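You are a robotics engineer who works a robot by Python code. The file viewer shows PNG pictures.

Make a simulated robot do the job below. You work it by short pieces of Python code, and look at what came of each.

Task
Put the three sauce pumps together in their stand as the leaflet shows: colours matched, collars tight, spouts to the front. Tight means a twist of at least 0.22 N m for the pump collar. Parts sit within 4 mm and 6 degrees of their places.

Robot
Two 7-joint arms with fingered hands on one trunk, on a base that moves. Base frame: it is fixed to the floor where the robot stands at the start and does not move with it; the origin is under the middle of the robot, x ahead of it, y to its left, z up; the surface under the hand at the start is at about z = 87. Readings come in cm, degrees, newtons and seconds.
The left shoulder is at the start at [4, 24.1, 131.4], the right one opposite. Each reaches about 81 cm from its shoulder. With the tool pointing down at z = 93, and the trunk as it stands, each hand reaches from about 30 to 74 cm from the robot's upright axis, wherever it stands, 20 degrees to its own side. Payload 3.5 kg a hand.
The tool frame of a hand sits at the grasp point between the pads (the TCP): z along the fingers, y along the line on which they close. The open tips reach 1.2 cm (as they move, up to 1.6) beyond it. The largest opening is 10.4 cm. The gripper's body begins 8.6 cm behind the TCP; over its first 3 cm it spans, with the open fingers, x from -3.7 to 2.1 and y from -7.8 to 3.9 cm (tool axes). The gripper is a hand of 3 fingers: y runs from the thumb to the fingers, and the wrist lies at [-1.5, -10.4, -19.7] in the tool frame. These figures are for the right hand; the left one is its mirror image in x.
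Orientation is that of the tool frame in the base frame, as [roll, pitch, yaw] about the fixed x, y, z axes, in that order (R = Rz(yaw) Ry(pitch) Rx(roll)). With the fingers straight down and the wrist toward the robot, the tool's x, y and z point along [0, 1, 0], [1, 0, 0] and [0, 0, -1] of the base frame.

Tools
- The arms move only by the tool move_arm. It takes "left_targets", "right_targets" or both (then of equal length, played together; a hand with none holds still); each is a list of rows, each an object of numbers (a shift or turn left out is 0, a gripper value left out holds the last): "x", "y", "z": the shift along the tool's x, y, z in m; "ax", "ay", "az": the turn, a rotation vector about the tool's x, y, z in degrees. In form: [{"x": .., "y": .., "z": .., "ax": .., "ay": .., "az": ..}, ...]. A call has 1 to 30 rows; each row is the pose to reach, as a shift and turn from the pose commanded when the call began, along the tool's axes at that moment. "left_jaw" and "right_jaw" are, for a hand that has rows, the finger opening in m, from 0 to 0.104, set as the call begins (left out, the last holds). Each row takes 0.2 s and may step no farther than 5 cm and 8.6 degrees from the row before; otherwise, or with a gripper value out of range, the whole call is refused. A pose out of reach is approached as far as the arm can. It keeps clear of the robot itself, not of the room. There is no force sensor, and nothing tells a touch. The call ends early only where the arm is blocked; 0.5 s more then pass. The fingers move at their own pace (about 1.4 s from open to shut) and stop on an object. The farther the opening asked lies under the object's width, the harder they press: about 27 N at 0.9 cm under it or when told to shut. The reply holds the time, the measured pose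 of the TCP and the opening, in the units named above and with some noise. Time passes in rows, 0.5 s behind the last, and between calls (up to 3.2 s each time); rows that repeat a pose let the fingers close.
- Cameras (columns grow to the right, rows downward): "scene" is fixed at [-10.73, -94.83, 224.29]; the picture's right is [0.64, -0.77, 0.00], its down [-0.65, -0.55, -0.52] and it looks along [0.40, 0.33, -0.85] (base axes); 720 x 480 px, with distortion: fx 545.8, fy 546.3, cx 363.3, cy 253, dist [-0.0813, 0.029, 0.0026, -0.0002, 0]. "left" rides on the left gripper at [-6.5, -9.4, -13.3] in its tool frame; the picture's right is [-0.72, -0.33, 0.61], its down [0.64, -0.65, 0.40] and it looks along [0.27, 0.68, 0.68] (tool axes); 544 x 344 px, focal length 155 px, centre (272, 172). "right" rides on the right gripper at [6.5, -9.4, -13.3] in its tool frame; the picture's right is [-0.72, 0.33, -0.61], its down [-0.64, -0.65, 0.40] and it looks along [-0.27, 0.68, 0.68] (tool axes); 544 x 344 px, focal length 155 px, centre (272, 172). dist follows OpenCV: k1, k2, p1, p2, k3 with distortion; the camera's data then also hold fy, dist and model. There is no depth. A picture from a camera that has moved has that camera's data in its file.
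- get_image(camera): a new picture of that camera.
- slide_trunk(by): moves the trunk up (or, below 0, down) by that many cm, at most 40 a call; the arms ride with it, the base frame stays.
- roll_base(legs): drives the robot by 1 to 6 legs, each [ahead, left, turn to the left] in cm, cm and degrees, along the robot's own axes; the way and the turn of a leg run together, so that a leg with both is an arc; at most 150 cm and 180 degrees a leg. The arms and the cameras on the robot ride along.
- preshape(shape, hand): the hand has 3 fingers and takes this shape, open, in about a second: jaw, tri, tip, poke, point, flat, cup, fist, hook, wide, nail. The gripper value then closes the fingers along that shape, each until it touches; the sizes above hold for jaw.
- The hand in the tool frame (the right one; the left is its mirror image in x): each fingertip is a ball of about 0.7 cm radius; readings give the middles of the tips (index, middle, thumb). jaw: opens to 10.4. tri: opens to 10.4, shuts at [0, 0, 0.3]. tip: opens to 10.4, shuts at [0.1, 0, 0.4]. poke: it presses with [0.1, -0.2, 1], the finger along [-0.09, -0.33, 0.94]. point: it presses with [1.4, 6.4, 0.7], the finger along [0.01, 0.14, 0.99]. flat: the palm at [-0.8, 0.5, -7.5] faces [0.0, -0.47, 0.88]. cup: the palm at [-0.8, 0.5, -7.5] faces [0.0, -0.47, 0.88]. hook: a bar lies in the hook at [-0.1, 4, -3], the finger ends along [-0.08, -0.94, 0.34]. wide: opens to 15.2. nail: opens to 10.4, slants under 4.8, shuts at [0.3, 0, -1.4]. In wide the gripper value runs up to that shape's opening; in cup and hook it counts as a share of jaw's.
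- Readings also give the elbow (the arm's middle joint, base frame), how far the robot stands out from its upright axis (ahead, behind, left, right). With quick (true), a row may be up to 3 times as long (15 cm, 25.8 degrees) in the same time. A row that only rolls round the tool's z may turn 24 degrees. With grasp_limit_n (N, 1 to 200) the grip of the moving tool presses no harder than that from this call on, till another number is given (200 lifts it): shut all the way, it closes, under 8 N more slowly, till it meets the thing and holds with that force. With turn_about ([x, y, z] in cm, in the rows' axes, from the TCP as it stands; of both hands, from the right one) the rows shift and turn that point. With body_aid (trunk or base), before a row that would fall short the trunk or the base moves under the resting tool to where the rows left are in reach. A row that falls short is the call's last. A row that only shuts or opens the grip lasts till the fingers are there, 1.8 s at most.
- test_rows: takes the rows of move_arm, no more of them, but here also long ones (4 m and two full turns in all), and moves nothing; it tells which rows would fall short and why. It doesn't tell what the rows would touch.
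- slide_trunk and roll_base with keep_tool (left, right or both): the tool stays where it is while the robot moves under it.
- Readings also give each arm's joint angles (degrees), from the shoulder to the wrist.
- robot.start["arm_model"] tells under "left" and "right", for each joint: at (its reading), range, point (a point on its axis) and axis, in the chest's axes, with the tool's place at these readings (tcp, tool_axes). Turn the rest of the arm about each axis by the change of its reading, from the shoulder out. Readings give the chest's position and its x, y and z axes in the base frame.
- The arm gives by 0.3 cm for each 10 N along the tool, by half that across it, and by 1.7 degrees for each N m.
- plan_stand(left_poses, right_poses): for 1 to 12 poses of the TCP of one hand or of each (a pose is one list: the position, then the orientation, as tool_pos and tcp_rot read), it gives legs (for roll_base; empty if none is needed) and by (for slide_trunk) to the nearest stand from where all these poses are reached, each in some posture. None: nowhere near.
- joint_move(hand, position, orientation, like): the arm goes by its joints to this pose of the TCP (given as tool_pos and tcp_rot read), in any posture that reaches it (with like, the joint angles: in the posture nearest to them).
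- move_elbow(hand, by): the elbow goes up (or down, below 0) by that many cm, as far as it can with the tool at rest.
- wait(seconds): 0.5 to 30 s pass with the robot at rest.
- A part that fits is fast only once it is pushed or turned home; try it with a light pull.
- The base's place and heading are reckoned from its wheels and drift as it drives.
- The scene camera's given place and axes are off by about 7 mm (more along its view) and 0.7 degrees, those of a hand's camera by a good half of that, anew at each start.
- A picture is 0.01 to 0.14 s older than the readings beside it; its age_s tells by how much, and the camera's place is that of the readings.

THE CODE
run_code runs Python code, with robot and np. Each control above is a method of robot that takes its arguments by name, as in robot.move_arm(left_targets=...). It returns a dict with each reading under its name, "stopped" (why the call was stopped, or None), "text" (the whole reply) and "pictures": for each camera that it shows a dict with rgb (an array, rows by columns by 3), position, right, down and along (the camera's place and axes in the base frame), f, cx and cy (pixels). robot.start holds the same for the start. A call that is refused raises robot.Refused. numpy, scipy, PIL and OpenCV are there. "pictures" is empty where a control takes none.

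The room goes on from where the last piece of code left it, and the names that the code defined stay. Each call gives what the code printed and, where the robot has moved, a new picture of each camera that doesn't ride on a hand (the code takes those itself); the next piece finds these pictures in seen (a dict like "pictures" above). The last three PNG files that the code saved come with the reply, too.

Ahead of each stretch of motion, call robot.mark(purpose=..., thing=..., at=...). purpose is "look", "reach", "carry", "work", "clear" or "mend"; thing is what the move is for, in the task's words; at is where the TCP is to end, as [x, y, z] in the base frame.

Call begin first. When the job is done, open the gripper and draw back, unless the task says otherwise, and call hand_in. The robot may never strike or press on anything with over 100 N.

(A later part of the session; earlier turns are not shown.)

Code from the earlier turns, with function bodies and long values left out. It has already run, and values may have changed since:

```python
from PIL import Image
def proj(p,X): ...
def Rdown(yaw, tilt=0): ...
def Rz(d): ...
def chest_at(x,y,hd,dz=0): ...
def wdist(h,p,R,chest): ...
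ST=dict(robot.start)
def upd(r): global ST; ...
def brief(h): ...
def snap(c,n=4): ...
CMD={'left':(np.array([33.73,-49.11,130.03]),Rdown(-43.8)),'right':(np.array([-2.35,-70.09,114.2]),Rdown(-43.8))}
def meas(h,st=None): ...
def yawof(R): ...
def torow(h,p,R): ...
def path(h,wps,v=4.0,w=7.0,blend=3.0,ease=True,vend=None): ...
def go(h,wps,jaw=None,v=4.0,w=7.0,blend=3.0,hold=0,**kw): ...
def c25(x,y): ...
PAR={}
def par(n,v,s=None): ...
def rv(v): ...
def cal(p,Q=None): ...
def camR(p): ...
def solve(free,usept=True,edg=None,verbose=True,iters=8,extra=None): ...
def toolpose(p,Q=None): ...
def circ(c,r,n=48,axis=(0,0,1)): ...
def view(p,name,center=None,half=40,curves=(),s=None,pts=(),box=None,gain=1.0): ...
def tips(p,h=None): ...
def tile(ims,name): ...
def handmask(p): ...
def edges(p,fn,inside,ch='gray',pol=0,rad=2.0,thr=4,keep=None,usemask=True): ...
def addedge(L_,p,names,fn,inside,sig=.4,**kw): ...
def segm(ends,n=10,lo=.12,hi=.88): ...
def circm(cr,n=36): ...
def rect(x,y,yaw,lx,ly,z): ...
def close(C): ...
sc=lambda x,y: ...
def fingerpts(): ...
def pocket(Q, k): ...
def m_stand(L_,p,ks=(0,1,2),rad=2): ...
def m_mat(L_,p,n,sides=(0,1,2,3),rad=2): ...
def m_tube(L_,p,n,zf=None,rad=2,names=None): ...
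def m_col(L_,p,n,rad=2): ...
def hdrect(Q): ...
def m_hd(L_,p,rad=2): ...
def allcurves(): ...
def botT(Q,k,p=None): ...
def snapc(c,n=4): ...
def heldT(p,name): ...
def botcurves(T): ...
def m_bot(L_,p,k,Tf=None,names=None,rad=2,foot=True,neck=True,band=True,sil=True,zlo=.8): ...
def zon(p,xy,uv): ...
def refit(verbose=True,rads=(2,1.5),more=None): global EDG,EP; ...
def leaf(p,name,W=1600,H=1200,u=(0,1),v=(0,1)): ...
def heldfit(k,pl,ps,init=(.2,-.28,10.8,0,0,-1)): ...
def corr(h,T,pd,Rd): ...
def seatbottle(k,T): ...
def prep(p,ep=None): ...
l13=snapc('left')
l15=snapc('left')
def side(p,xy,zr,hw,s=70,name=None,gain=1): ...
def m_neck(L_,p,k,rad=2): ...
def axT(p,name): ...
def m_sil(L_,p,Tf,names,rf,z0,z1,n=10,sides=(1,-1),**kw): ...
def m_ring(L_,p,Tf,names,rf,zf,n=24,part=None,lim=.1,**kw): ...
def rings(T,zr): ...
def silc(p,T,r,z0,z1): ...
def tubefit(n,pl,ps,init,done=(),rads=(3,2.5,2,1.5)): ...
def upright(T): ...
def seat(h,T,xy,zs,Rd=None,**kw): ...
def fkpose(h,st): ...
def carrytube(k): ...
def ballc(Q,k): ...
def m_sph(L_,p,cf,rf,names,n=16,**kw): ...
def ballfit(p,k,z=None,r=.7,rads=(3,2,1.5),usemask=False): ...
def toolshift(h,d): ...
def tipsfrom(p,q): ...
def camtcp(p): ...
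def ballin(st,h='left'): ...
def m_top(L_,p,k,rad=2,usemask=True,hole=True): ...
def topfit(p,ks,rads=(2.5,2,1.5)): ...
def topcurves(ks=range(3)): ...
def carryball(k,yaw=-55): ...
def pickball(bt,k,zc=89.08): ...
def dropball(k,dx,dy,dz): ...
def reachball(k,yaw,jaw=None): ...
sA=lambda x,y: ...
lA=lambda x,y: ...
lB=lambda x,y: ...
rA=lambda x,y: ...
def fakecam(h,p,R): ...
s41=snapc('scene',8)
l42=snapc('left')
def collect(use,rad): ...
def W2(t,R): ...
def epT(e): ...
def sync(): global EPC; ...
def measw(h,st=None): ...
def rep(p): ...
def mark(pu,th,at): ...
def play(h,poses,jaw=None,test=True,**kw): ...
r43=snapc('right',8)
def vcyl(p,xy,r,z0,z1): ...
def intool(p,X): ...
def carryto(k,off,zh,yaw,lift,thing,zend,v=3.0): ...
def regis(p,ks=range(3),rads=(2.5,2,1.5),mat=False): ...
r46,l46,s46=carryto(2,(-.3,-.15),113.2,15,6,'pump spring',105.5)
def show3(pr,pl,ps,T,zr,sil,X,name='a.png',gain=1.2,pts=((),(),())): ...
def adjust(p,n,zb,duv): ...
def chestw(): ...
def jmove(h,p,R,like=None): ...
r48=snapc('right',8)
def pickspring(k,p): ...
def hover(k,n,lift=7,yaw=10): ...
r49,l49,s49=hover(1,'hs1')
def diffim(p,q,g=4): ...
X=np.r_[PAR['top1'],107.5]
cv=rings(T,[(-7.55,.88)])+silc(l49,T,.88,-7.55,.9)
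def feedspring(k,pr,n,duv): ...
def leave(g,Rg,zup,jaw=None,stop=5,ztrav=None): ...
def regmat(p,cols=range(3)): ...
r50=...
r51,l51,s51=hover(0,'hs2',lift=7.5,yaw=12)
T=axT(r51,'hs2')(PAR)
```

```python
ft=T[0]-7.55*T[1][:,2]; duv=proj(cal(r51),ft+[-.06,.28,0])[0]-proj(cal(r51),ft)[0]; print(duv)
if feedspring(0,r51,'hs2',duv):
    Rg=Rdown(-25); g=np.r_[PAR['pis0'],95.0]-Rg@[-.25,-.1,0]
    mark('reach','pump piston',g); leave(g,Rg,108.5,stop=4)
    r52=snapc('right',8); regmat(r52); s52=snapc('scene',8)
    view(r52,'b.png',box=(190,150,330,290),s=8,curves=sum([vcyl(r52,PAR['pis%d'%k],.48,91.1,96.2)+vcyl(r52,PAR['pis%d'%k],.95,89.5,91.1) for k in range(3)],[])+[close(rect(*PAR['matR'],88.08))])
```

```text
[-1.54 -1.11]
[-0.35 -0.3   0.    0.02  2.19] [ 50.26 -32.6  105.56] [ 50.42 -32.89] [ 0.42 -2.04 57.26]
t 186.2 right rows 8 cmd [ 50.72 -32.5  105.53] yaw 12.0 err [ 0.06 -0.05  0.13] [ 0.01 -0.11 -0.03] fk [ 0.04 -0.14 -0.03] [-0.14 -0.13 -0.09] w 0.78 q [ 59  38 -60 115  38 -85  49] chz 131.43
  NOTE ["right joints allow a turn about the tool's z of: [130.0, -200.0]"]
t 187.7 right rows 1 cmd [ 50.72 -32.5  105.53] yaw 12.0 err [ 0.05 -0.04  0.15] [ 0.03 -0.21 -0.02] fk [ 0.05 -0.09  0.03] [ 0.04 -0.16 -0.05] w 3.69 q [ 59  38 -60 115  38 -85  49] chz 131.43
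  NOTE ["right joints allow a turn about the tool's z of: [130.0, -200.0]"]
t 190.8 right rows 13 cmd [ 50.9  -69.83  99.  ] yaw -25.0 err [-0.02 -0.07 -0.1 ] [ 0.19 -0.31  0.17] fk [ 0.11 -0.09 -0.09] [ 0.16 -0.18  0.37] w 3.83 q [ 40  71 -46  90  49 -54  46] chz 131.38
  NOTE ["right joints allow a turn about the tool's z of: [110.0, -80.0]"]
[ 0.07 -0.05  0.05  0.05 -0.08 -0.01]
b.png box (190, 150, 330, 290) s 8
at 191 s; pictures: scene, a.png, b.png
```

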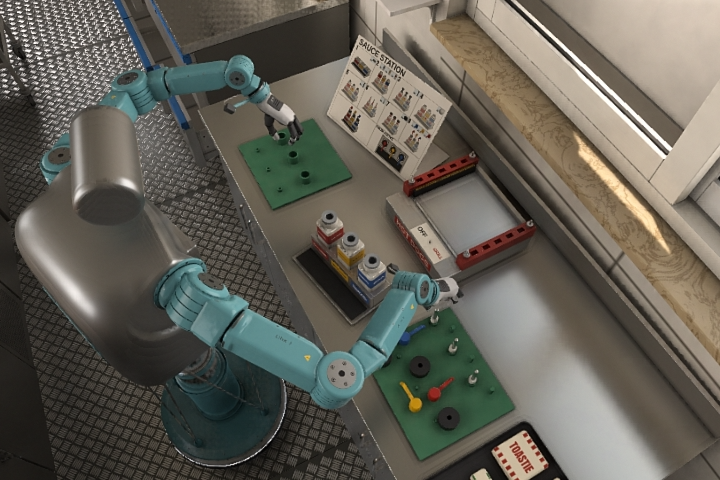

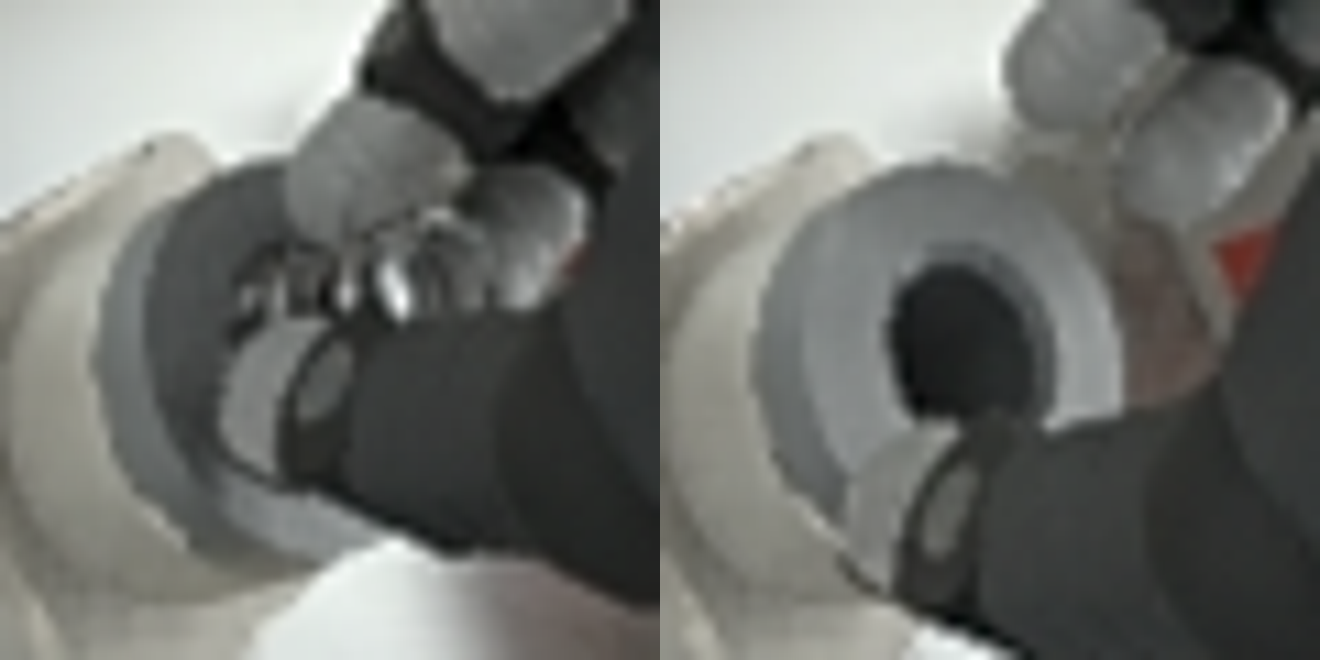

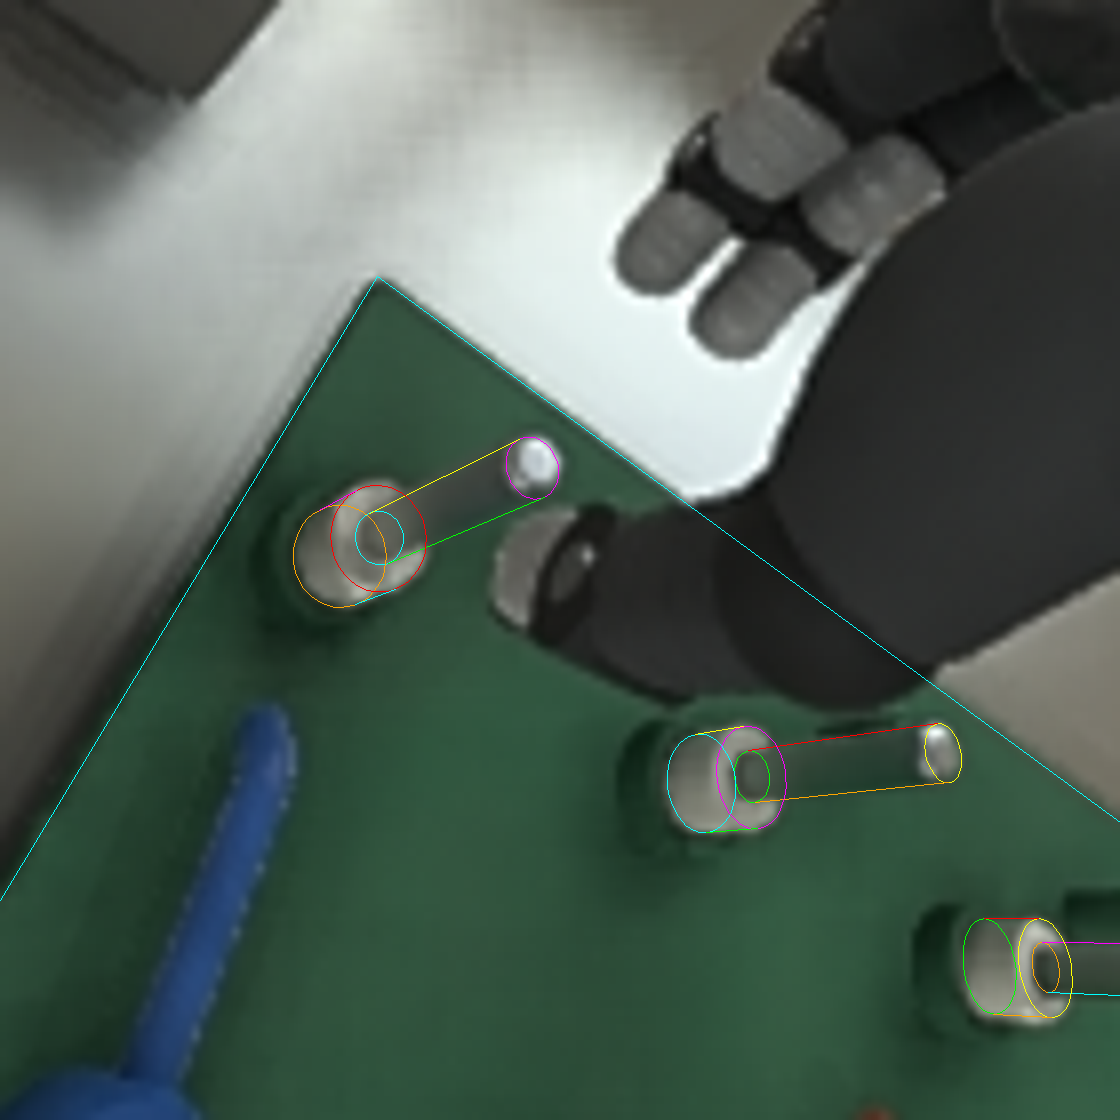

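```python
par('pisd',[.95,91.1,.48,96.15],[.05,.3,.05,.3])
def m_pis(L_,p,k,rad=2):
    Tf=lambda Q:(np.r_[Q['pis%d'%k],0],np.eye(3)); nm=['pis%d'%k,'pisd']
    o=m_sil(L_,p,Tf,nm,lambda Q:Q['pisd'][0],89.9,91,4,pol=1,rad=rad,thr=6,sig=.4)
    o+=m_ring(L_,p,Tf,nm,lambda Q:Q['pisd'][0],lambda Q:Q['pisd'][1],part='far',lim=-.05,pol=1,rad=rad,thr=8,sig=.4)
    return o+m_ring(L_,p,Tf,nm,lambda Q:Q['pisd'][2],lambda Q:Q['pisd'][3],n=12,part='far',lim=-.3,pol=1,rad=rad,thr=8,sig=.4)
for rad in(2,1.5):
    E=[]
    for p,ks in((r52,(0,1,2)),(r50,(2,)),(r48,(1,2)),(r43,(0,1,2)),(l15,(0,1)),(l13,(0,1)),(s41,(0,1,2))):
        for k in ks: m_pis(E,p,k,rad)
    solve(['pis0','pis1','pis2','pisd'],usept=False,edg=E,verbose=rad==1.5)
def pickpiston(k,p):
    st_=intool(p,np.r_[PAR['pis%d'%k],96.]); print(st_); p0,R0=CMD['right']; p1=p0+R0@[st_[0]+.3,st_[1]-.0,0]
    go('right',[(np.r_[p1[:2],95.05],R0)],v=2.2); ra=snapc('right')
    play('right',[CMD['right']]*2,jaw=0,grasp_limit_n=7); print(ST['right_fingertips'],ballin(ST,'right')); rb=snapc('right')
    tile([view(q,None,box=(215,165,300,250),s=10,gain=1.3,curves=vcyl(q,PAR['pis%d'%k],.48,91.1,96.2)+vcyl(q,PAR['pis%d'%k],.95,89.5,91.1)) for q in(ra,rb)],'b.png')
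pickpiston(0,r52)
```

```text
n 370 med|r| 0.37
  pis0 [ 50.81 -70.12] +- [0.01 0.01]
  pis1 [ 47.17 -78.86] +- [0.01 0.01]
  pis2 [ 43.52 -87.67] +- [0.01 0.01]
  pisd [ 0.96 90.97  0.43 96.09] +- [0.   0.02 0.01 0.02]
[-0.26 -0.09  2.88]
t 191.6 right rows 2 cmd [ 50.84 -69.76  95.05] yaw -25.0 err [0.15 0.02 0.05] [ 0.19 -0.31  0.17] fk [ 0.19 -0.16  0.08] [ 0.13 -0.3   0.21] w 3.83 q [ 37  68 -47  86  46 -49  47] chz 131.38
  NOTE ["right joints allow a turn about the tool's z of: [110.0, -80.0]"]
t 193.9 right rows 2 cmd [ 50.84 -69.76  95.05] yaw -25.0 err [0.15 0.02 0.1 ] [ 0.15 -0.4   0.17] fk [ 0.17 -0.11  0.08] [ 0.13 -0.25  0.26] w 0.0 q [ 37  68 -47  86  46 -50  47] chz 131.38
  NOTE ["right joints allow a turn about the tool's z of: [110.0, -80.0]"]
[[0.62, 0.29, 0.4], [-1.06, 0.76, 0.41], [0.09, -0.9, 0.26]] (array([-0.36,  0.01]), np.float64(1.0206056859414223))
at 194 s; pictures: scene, b.png
```

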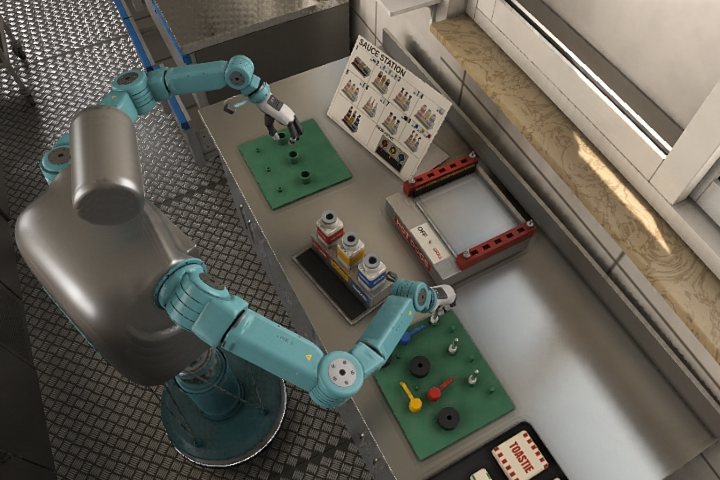

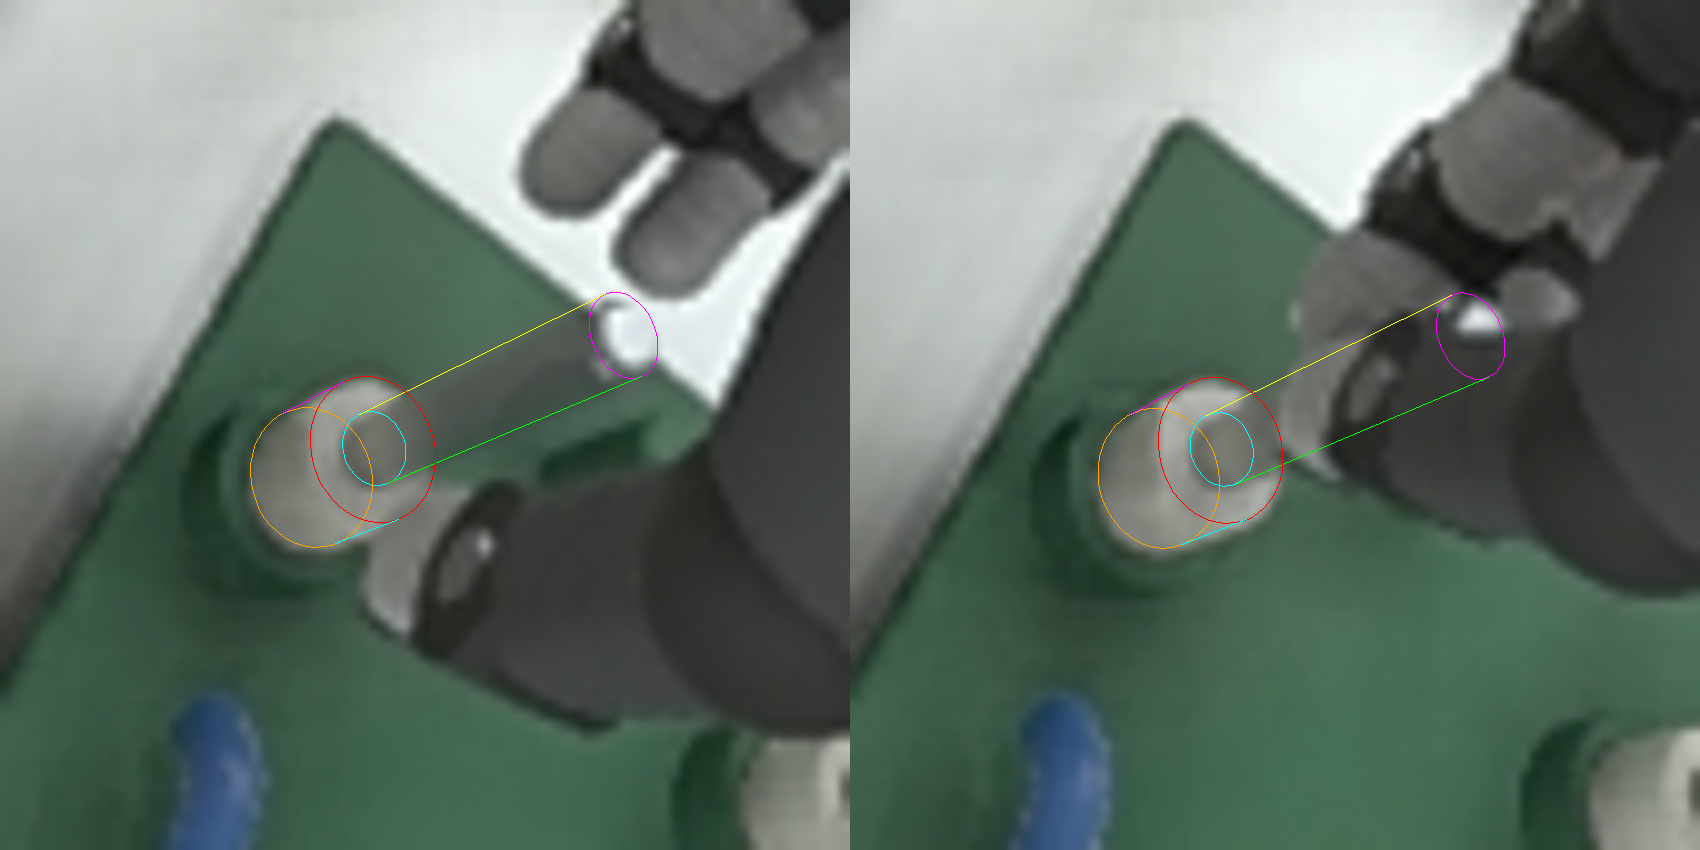

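```python
import inspect
print(CMD['right'][0], yawof(CMD['right'][1]))
```

```text
[ 50.84 -69.76  95.05] -24.999999999999996
at 194 s; pictures: none, as the robot has not moved
```

```python
pr,pl,ps=carryto(2,(-.33,0),112.5,10,6,'pump piston',108.7)
regis(pr); regis(pl); print(PAR['im%d'%pr['id']],PAR['im%d'%pl['id']],PAR['pisd'])
par('hp0',[-.36,0,0,0,0],[.3,.3,.1,6,6]); T=axT(pr,'hp0')(PAR)
PZR=[(-6.95,.95),(-4.0,.95),(1.05,.45)]; PSIL=[(.95,-6.95,-4.0),(.45,-4.0,1.05)]
X=np.r_[PAR['top2'],107]
ims=[view(p,None,center=X,half=h_,s=s_,curves=rings(T,PZR)+sum([silc(p,T,*q) for q in PSIL],[])+topcurves(),gain=1.2) for p,h_,s_ in((pr,40,11),(pl,25,17))]
tile(ims,'a.png'); Image.fromarray(pr['rgb']).resize((1088,688),Image.BICUBIC).save('b.png')
```

```text
t 197.2 right rows 14 cmd [ 47.3  -50.34 112.5 ] yaw 10.0 err [-0.06  0.04 -0.05] [ 0.03 -0.2  -0.03] fk [ 0.   -0.04  0.1 ] [-0.05 -0.23 -0.04] w 0.0 q [ 55  71 -43 120  65 -72  32] chz 131.6
  NOTE ["right joints allow a turn about the tool's z of: [140.0, -190.0]"]
[[0.62, 0.31, 0.3], [-1.06, 0.76, 0.41], [0.09, -0.9, 0.26]] (array([-0.36,  0.02]), np.float64(1.021357225298186))
[ 0.05  0.06 -0.   -0.03  0.02  0.05] [-0.04 -0.01 -0.    0.11 -0.02 -0.08] [ 0.96 90.97  0.43 96.09]
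at 197 s; pictures: scene, a.png, b.png
```

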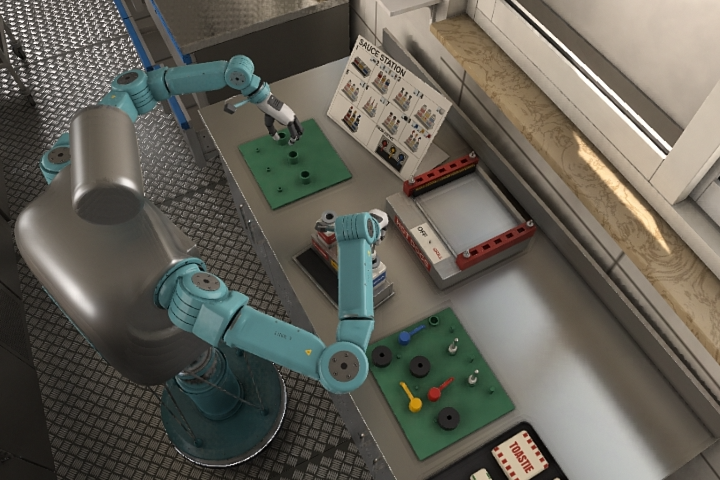

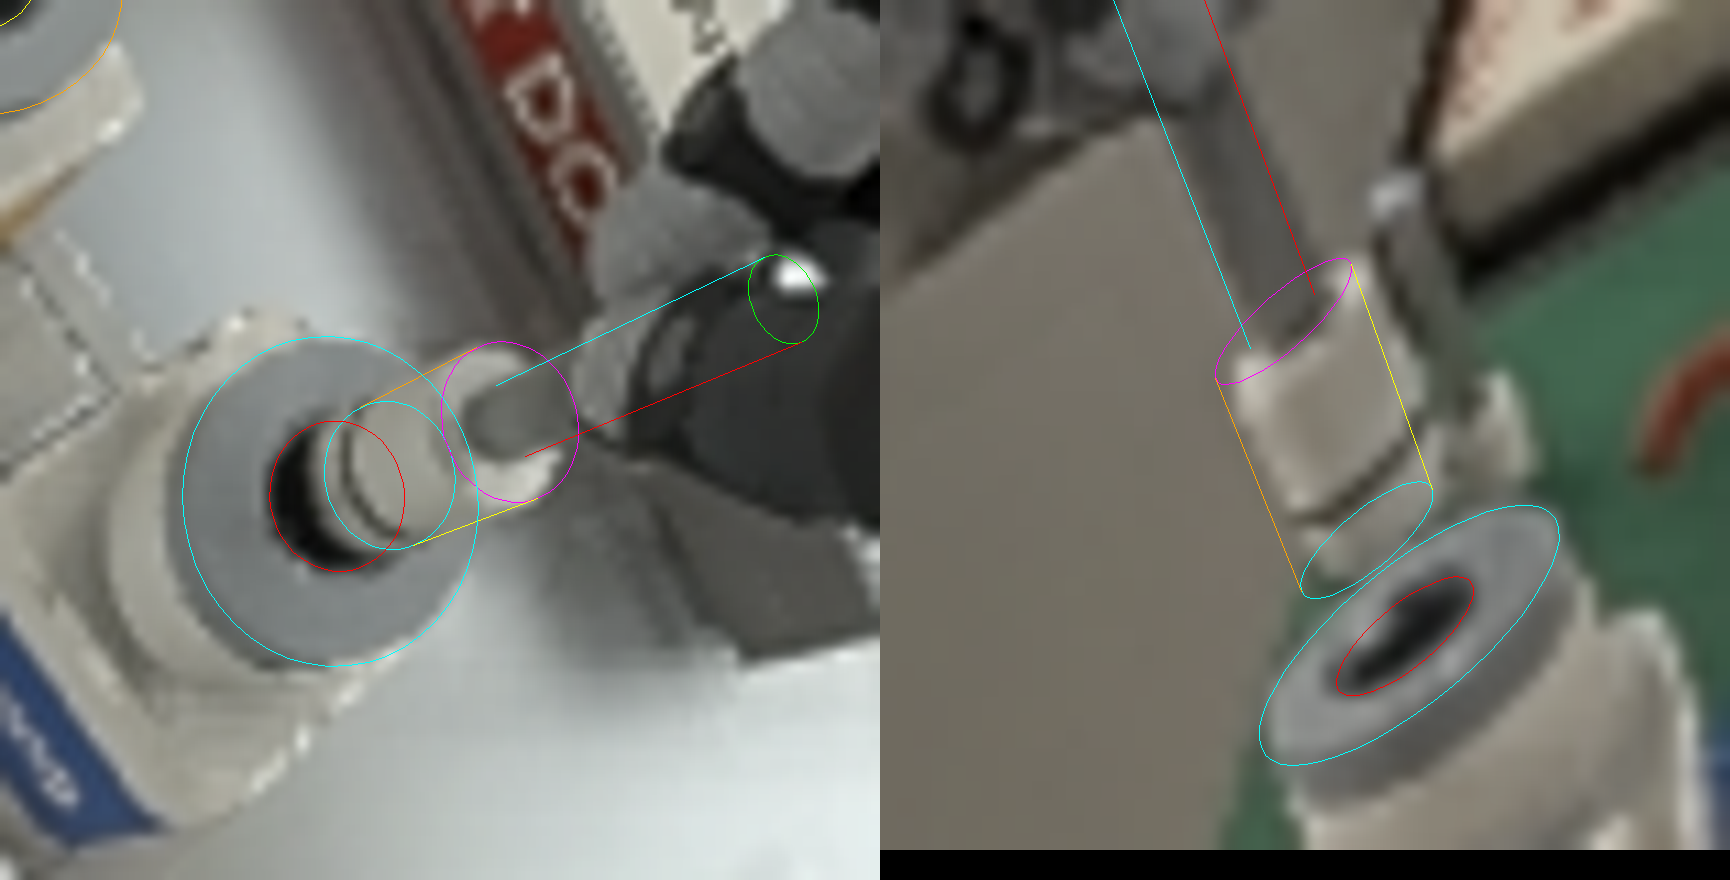

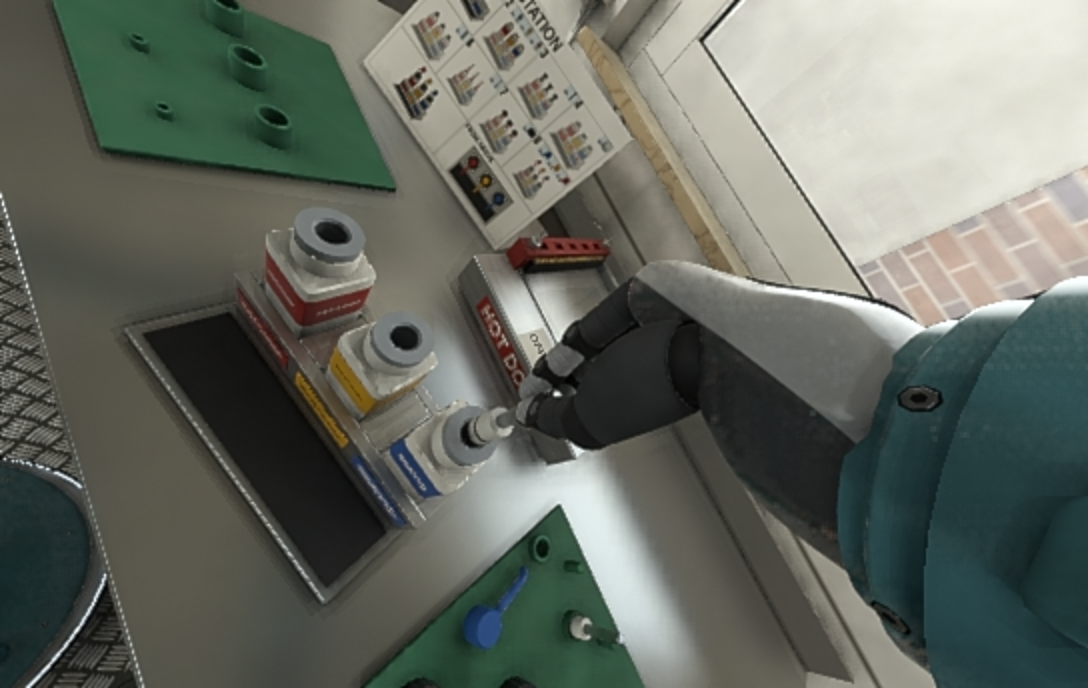

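```python
def showp(pr,pl,T,k,pts=((),())):
    X=np.r_[PAR['top%d'%k],106.8]
    tile([view(p,None,center=X,half=h_,s=s_,curves=rings(T,PZR)+sum([silc(p,T,*q) for q in PSIL],[])+topcurves(),gain=1.2,pts=o) for p,h_,s_,o in((pr,26,17,pts[0]),(pl,22,20,pts[1]))],'a.png')
X=np.r_[PAR['top2'],106.8]
tile([view(p,None,center=X,half=h_,s=s_,gain=1.0) for p,h_,s_ in((pr,26,17),(pl,22,20))],'b.png')
Tf=axT(pr,'hp0')
for rad in (2,1.5):
    E=[]
    a=m_sil(E,pr,Tf,['hp0'],lambda Q:.95,-5.9,-4.3,6,pol=0,rad=rad,thr=4,sig=.4)
    a+=m_ring(E,pr,Tf,['hp0'],lambda Q:.95,lambda Q:-4.0,part='far',lim=-.2,pol=1,rad=rad,thr=8,sig=.4)
    b=m_sil(E,pl,Tf,['hp0'],lambda Q:.95,-6.2,-4.3,6,pol=1,rad=rad,thr=4,sig=.4)
    b+=m_sil(E,pl,Tf,['hp0'],lambda Q:.43,-3.3,-1.5,6,pol=-1,rad=rad,thr=3,sig=.5)
    solve(['hp0'],usept=False,edg=E)
T=Tf(PAR); print(T[0],T[1][:,2],T[0]-6.95*T[1][:,2],PAR['top2']); showp(pr,pl,T,2,(a,b))
```

```text
n 40 med|r| 0.44
  hp0 [-0.42  0.01  0.01  2.21  2.34] +- [0.13 0.06 0.1  0.78 1.52]
n 43 med|r| 0.45
  hp0 [-0.31  0.02  0.05  2.35  0.9 ] +- [0.11 0.05 0.08 0.7  1.33]
[ 47.36 -50.65 112.44] [ 0.04 -0.01  1.  ] [ 47.08 -50.6  105.5 ] [ 47.36 -50.67]
at 197 s; pictures: b.png, a.png
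```

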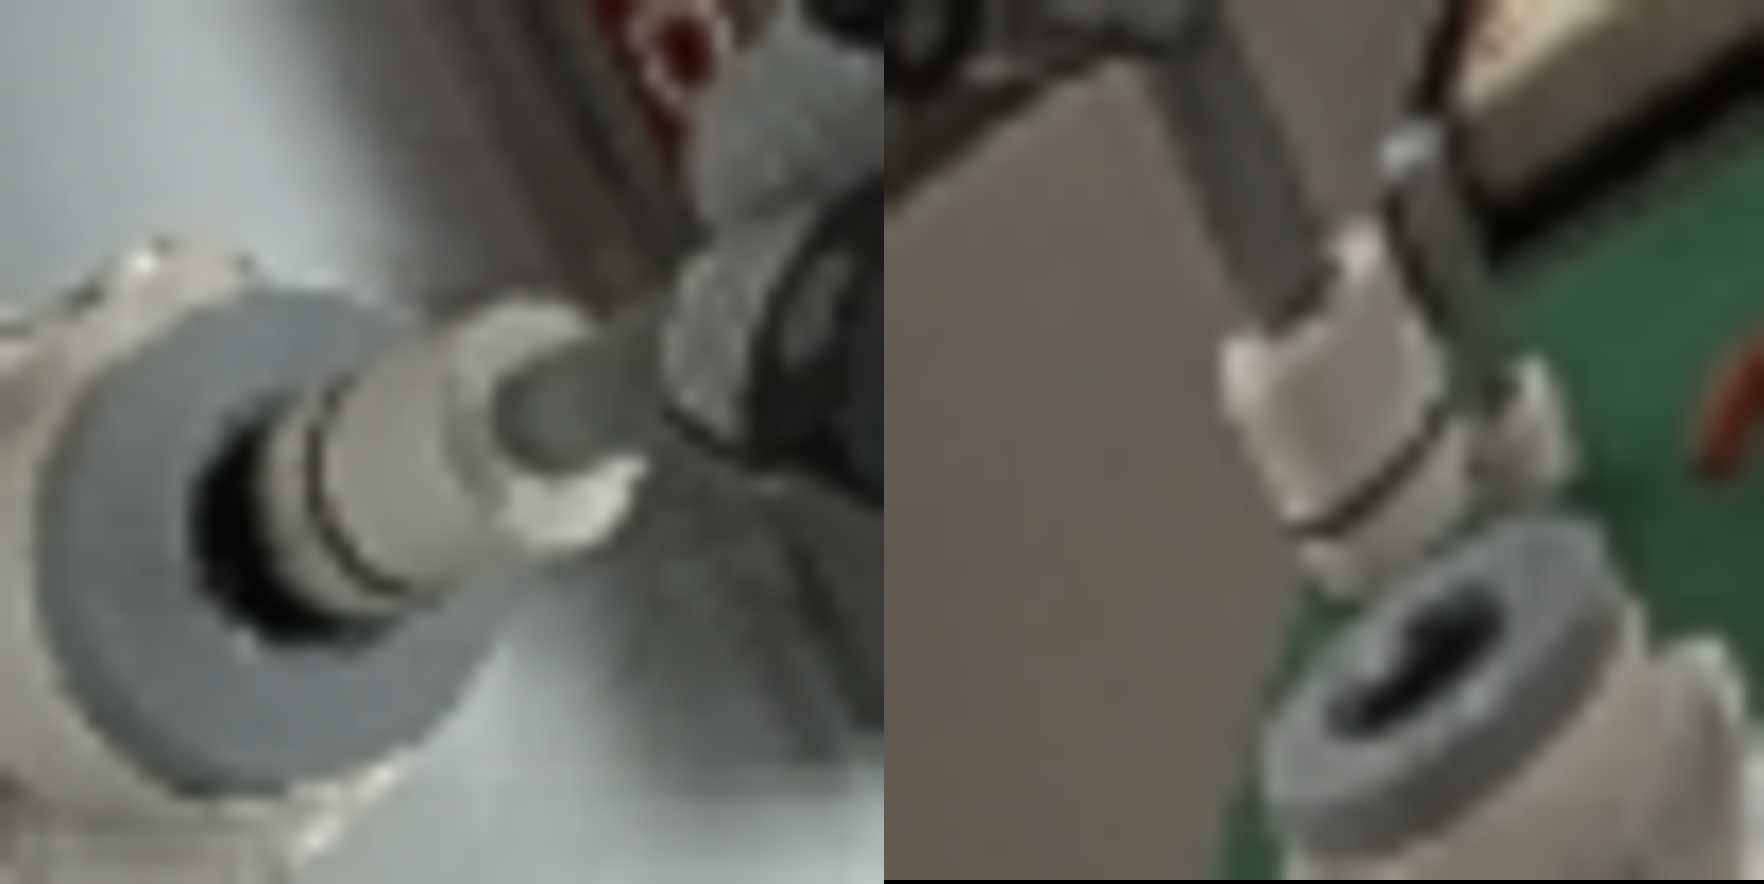

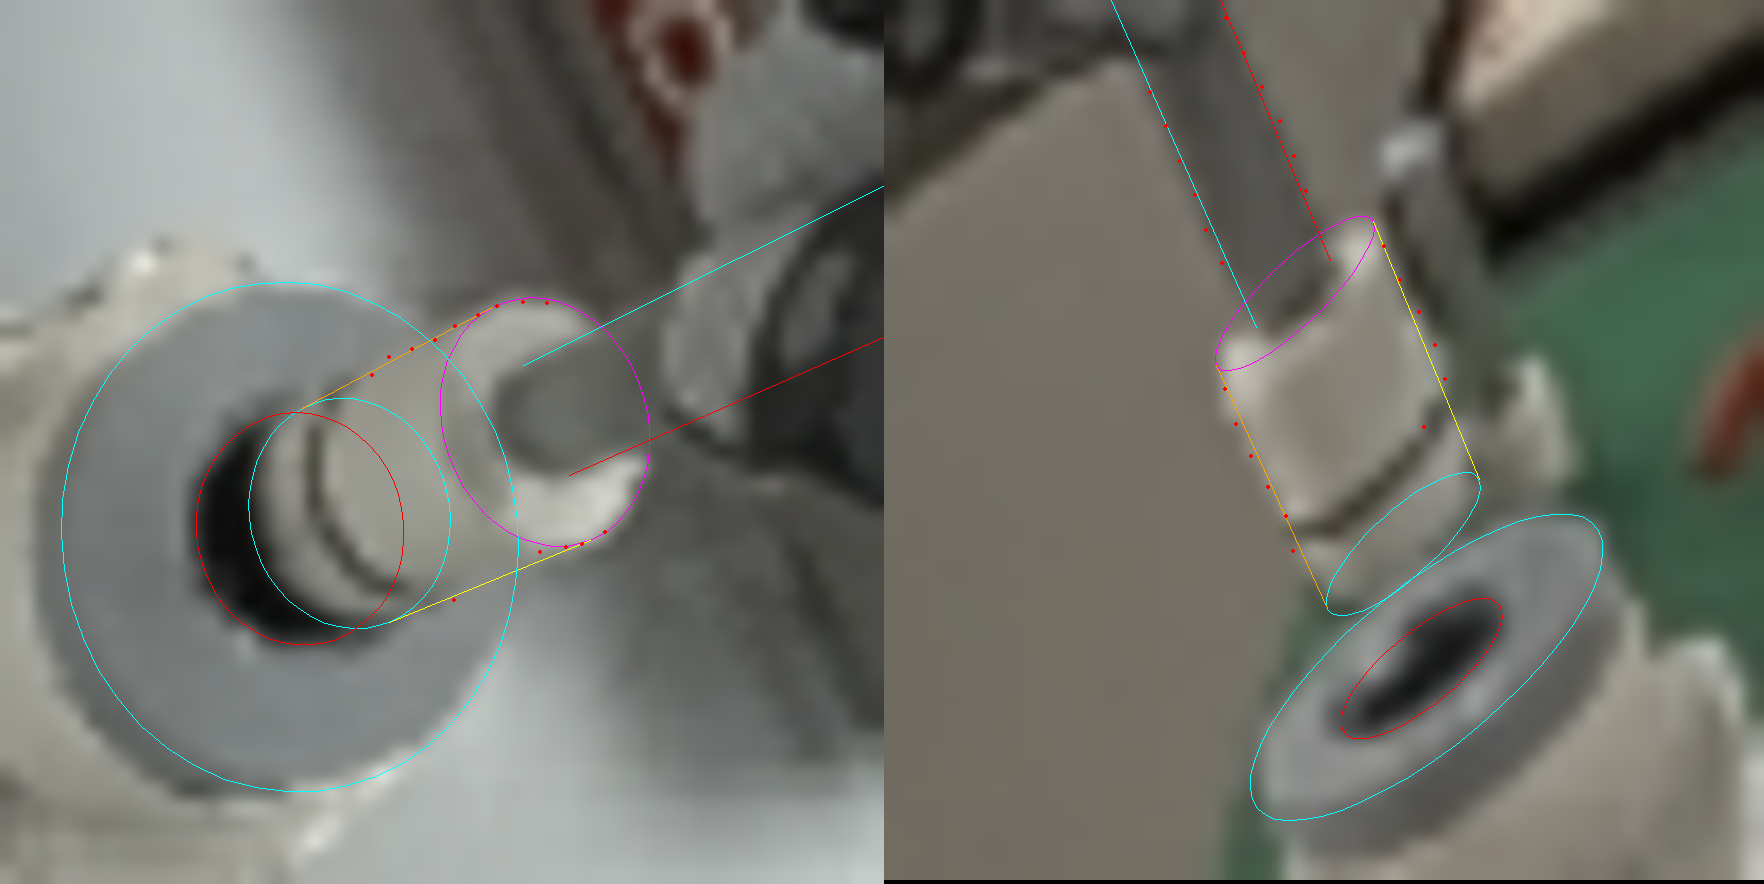

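```python
xy=PAR['top2']+[-.03,0]
seat('right',T,xy,[112.0,111.5,111.1,110.7,110.2,109.6,109.0,108.8])
pr=snapc('right',6); pl=snapc('left',6); regis(pr); regis(pl); print(ST['right_fingertips'])
T=axT(pr,'hp0')(PAR); print(T[0],T[1][:,2]); showp(pr,pl,T,2)
```

```text
t 199.0 right rows 8 cmd [ 47.27 -50.36 108.85] yaw 10.0 err [ 0.06  0.02 -0.07] [0.12 0.02 0.08] fk [-0.05 -0.    0.01] [0.05 0.08 0.  ] w 0.0 q [ 48  72 -45 122  58 -65  35] chz 131.6
  NOTE ["right joints allow a turn about the tool's z of: [130.0, -200.0]"]
[[0.62, 0.31, 0.3], [-1.06, 0.76, 0.41], [0.09, -0.9, 0.26]]
[ 47.37 -50.65 108.73] [ 0. -0.  1.]
at 199 s; pictures: scene, a.png
```

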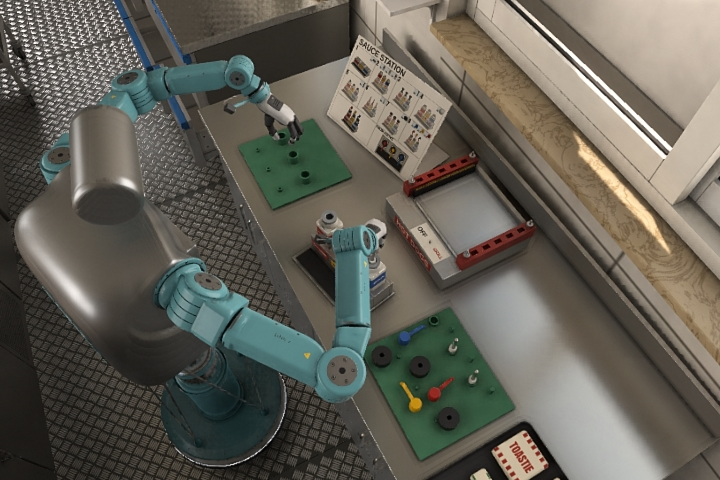

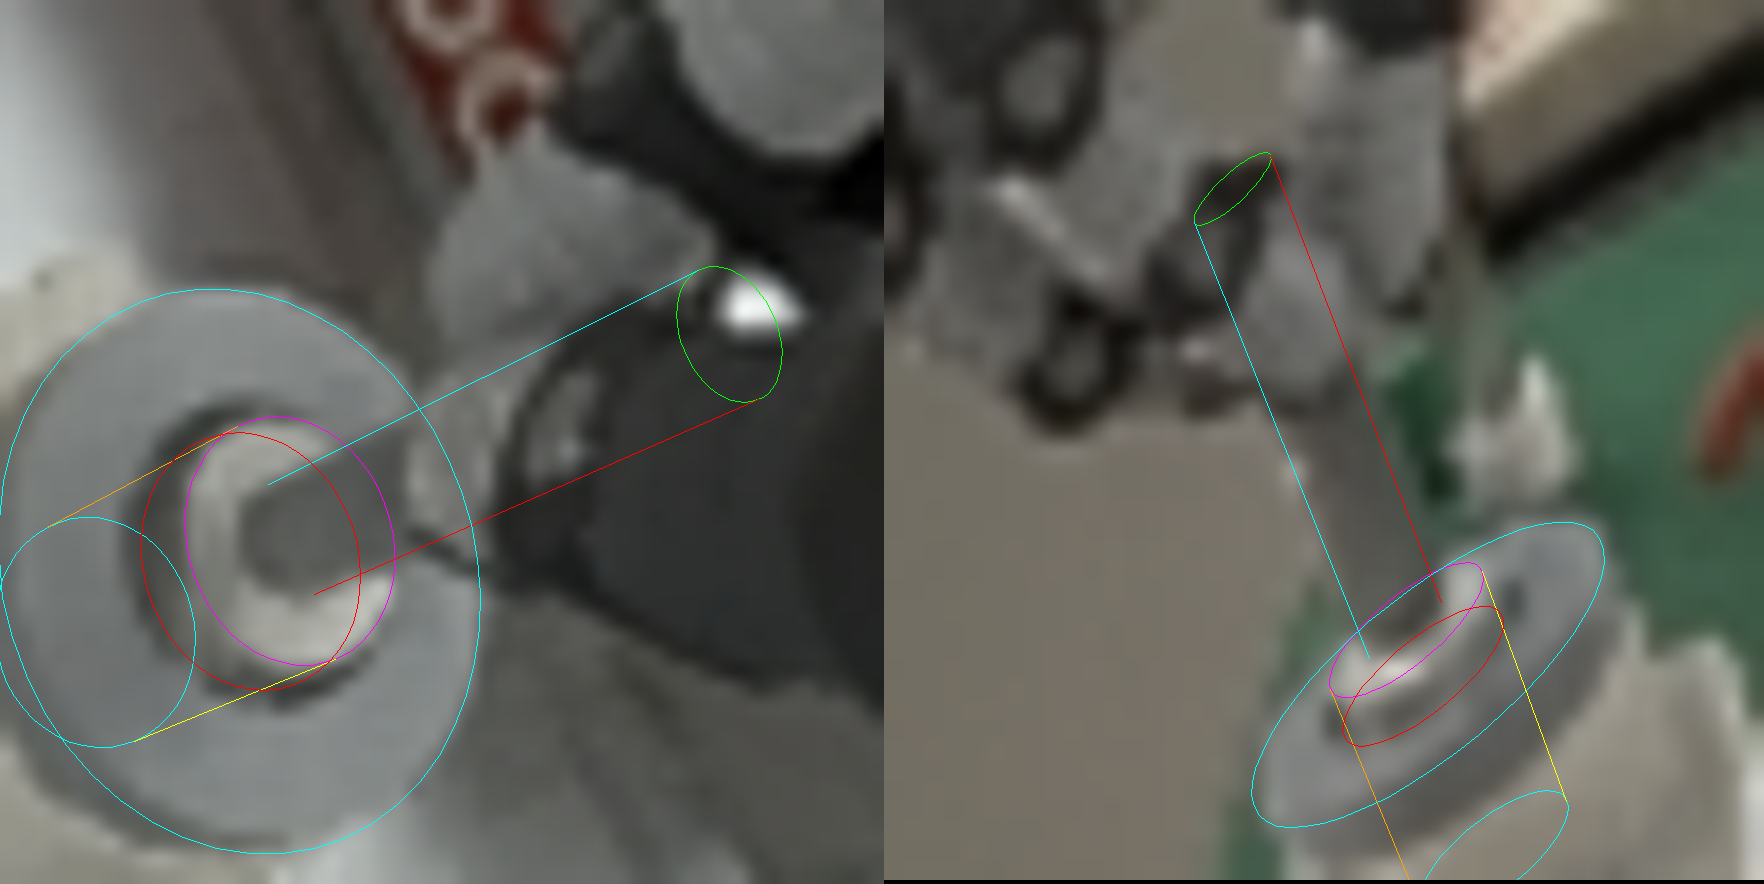

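```python
mark('clear','pump piston',CMD['right'][0]+[0,0,3])
play('right',[CMD['right']],jaw=2.6)
Rg=Rdown(-35); g=np.r_[PAR['pis1'],95.05]-Rg@[-.3,0,0]
mark('reach','pump piston',g)
leave(g,Rg,113.0,stop=3.5)
pr=snapc('right',8); pl=snapc('left',8); regis(pl); regmat(pr)
for rad in (2,1.5):
    E=[]; o=m_pis(E,pr,1,rad); 
print(len(o),intool(pr,np.r_[PAR['pis1'],96.]))
tile([view(pr,None,center=np.r_[PAR['pis1'],93],half=30,s=14,gain=1.3,pts=o,curves=vcyl(pr,PAR['pis1'],.45,91,96.1)+vcyl(pr,PAR['pis1'],.96,89.5,91.)),side(pl,PAR['top2'],(101,112),4,s=76,gain=1.2)],'a.png')
```

```text
t 200.4 right rows 1 cmd [ 47.27 -50.36 108.85] yaw 10.0 err [ 0.06  0.02 -0.04] [0.12 0.02 0.08] fk [-0.05  0.05  0.14] [ 0.08 -0.01  0.06] w 2.52 q [ 48  72 -45 122  58 -65  35] chz 131.6
  NOTE ["right joints allow a turn about the tool's z of: [130.0, -200.0]"]
t 203.0 right rows 11 cmd [ 47.35 -78.62  98.55] yaw -35.0 err [-0.11 -0.14 -0.02] [ 0.16 -0.11 -0.03] fk [-0.16 -0.    0.03] [ 0.16 -0.03  0.11] w 2.48 q [ 36  77 -46  82  54 -48  47] chz 131.6
  NOTE ["right joints allow a turn about the tool's z of: [100.0, -70.0]"]
[ 0.09  0.01 -0.08  0.02 -0.12  0.05]
18 [-0.2  -0.04  2.46]
at 203 s; pictures: scene, a.png
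```

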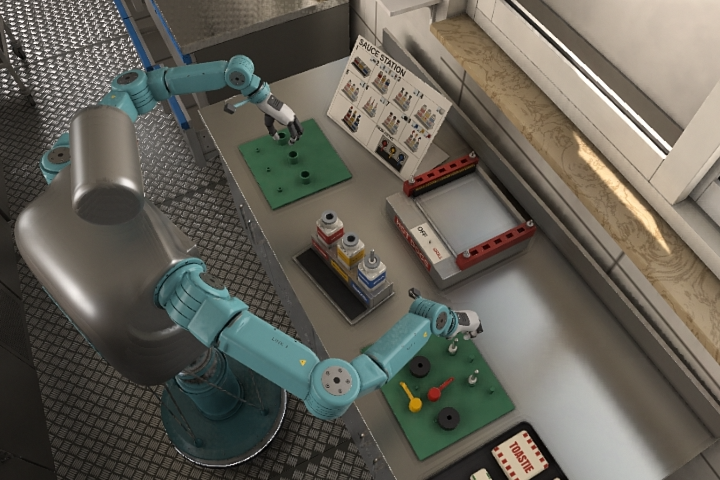

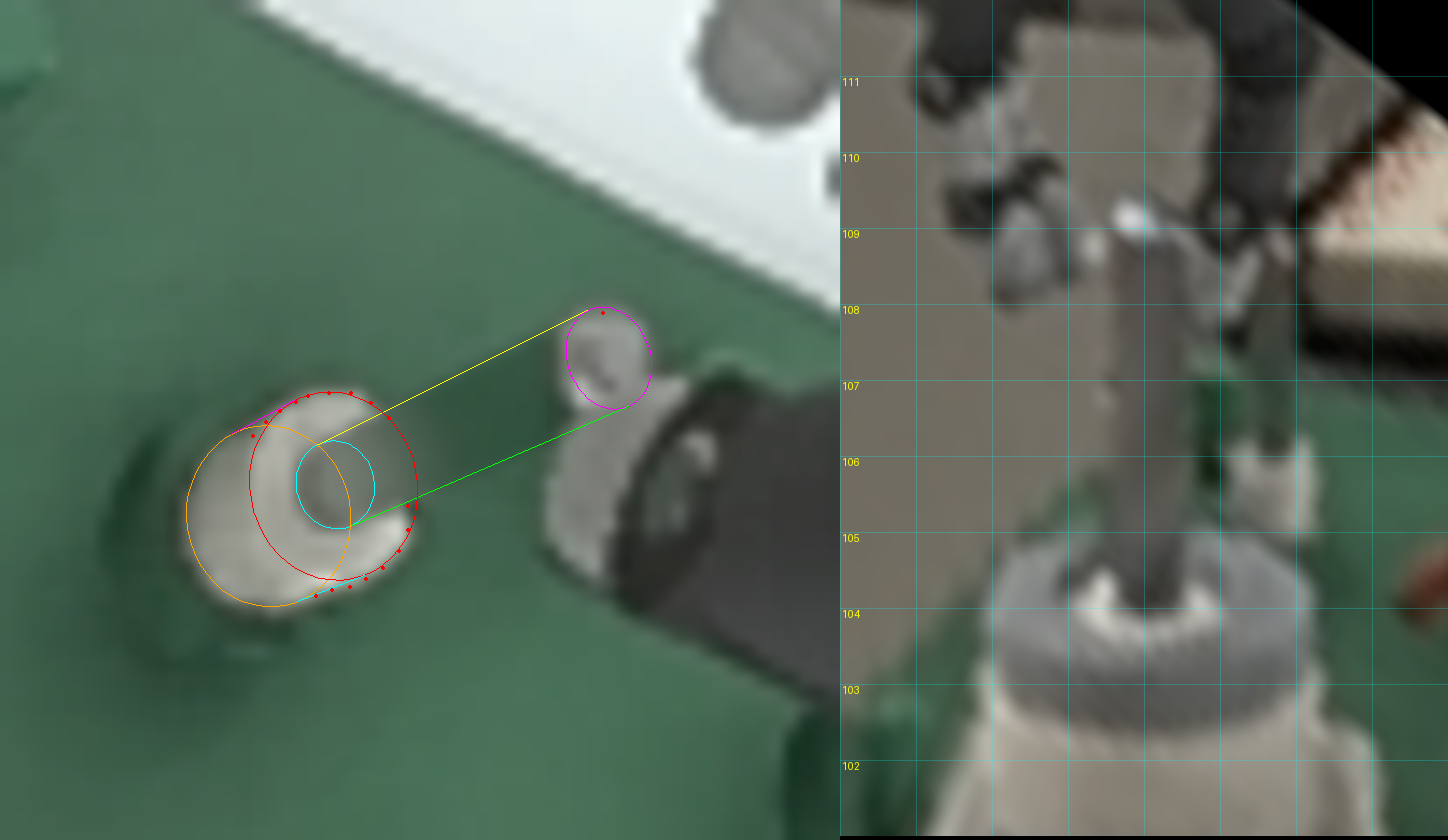

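```python
pickpiston(1,pr)
print(ST['right_grip_width'])
```

```text
[-0.2  -0.04  2.46]
t 203.9 right rows 2 cmd [ 47.37 -78.52  95.05] yaw -35.0 err [-0.07 -0.07  0.06] [ 0.16 -0.11  0.07] fk [-0.07 -0.01  0.11] [ 0.13 -0.07  0.15] w 2.48 q [ 34  74 -47  78  51 -44  48] chz 131.6
  NOTE ["right joints allow a turn about the tool's z of: [90.0, -20.0]"]
t 205.6 right rows 2 cmd [ 47.37 -78.52  95.05] yaw -35.0 err [-0.07 -0.08  0.05] [ 0.02 -0.14  0.07] fk [-0.06 -0.03  0.11] [ 0.08 -0.1   0.09] w 0.2 q [ 34  74 -47  78  51 -44  48] chz 131.6
  NOTE ["right joints allow a turn about the tool's z of: [90.0, -20.0]"]
[[0.56, 0.11, 0.26], [-1.12, 0.76, 0.41], [0.07, -0.8, 0.16]] (array([-0.43,  0.05]), np.float64(0.9887191893814123))
0.2
at 206 s; pictures: scene, b.png
```

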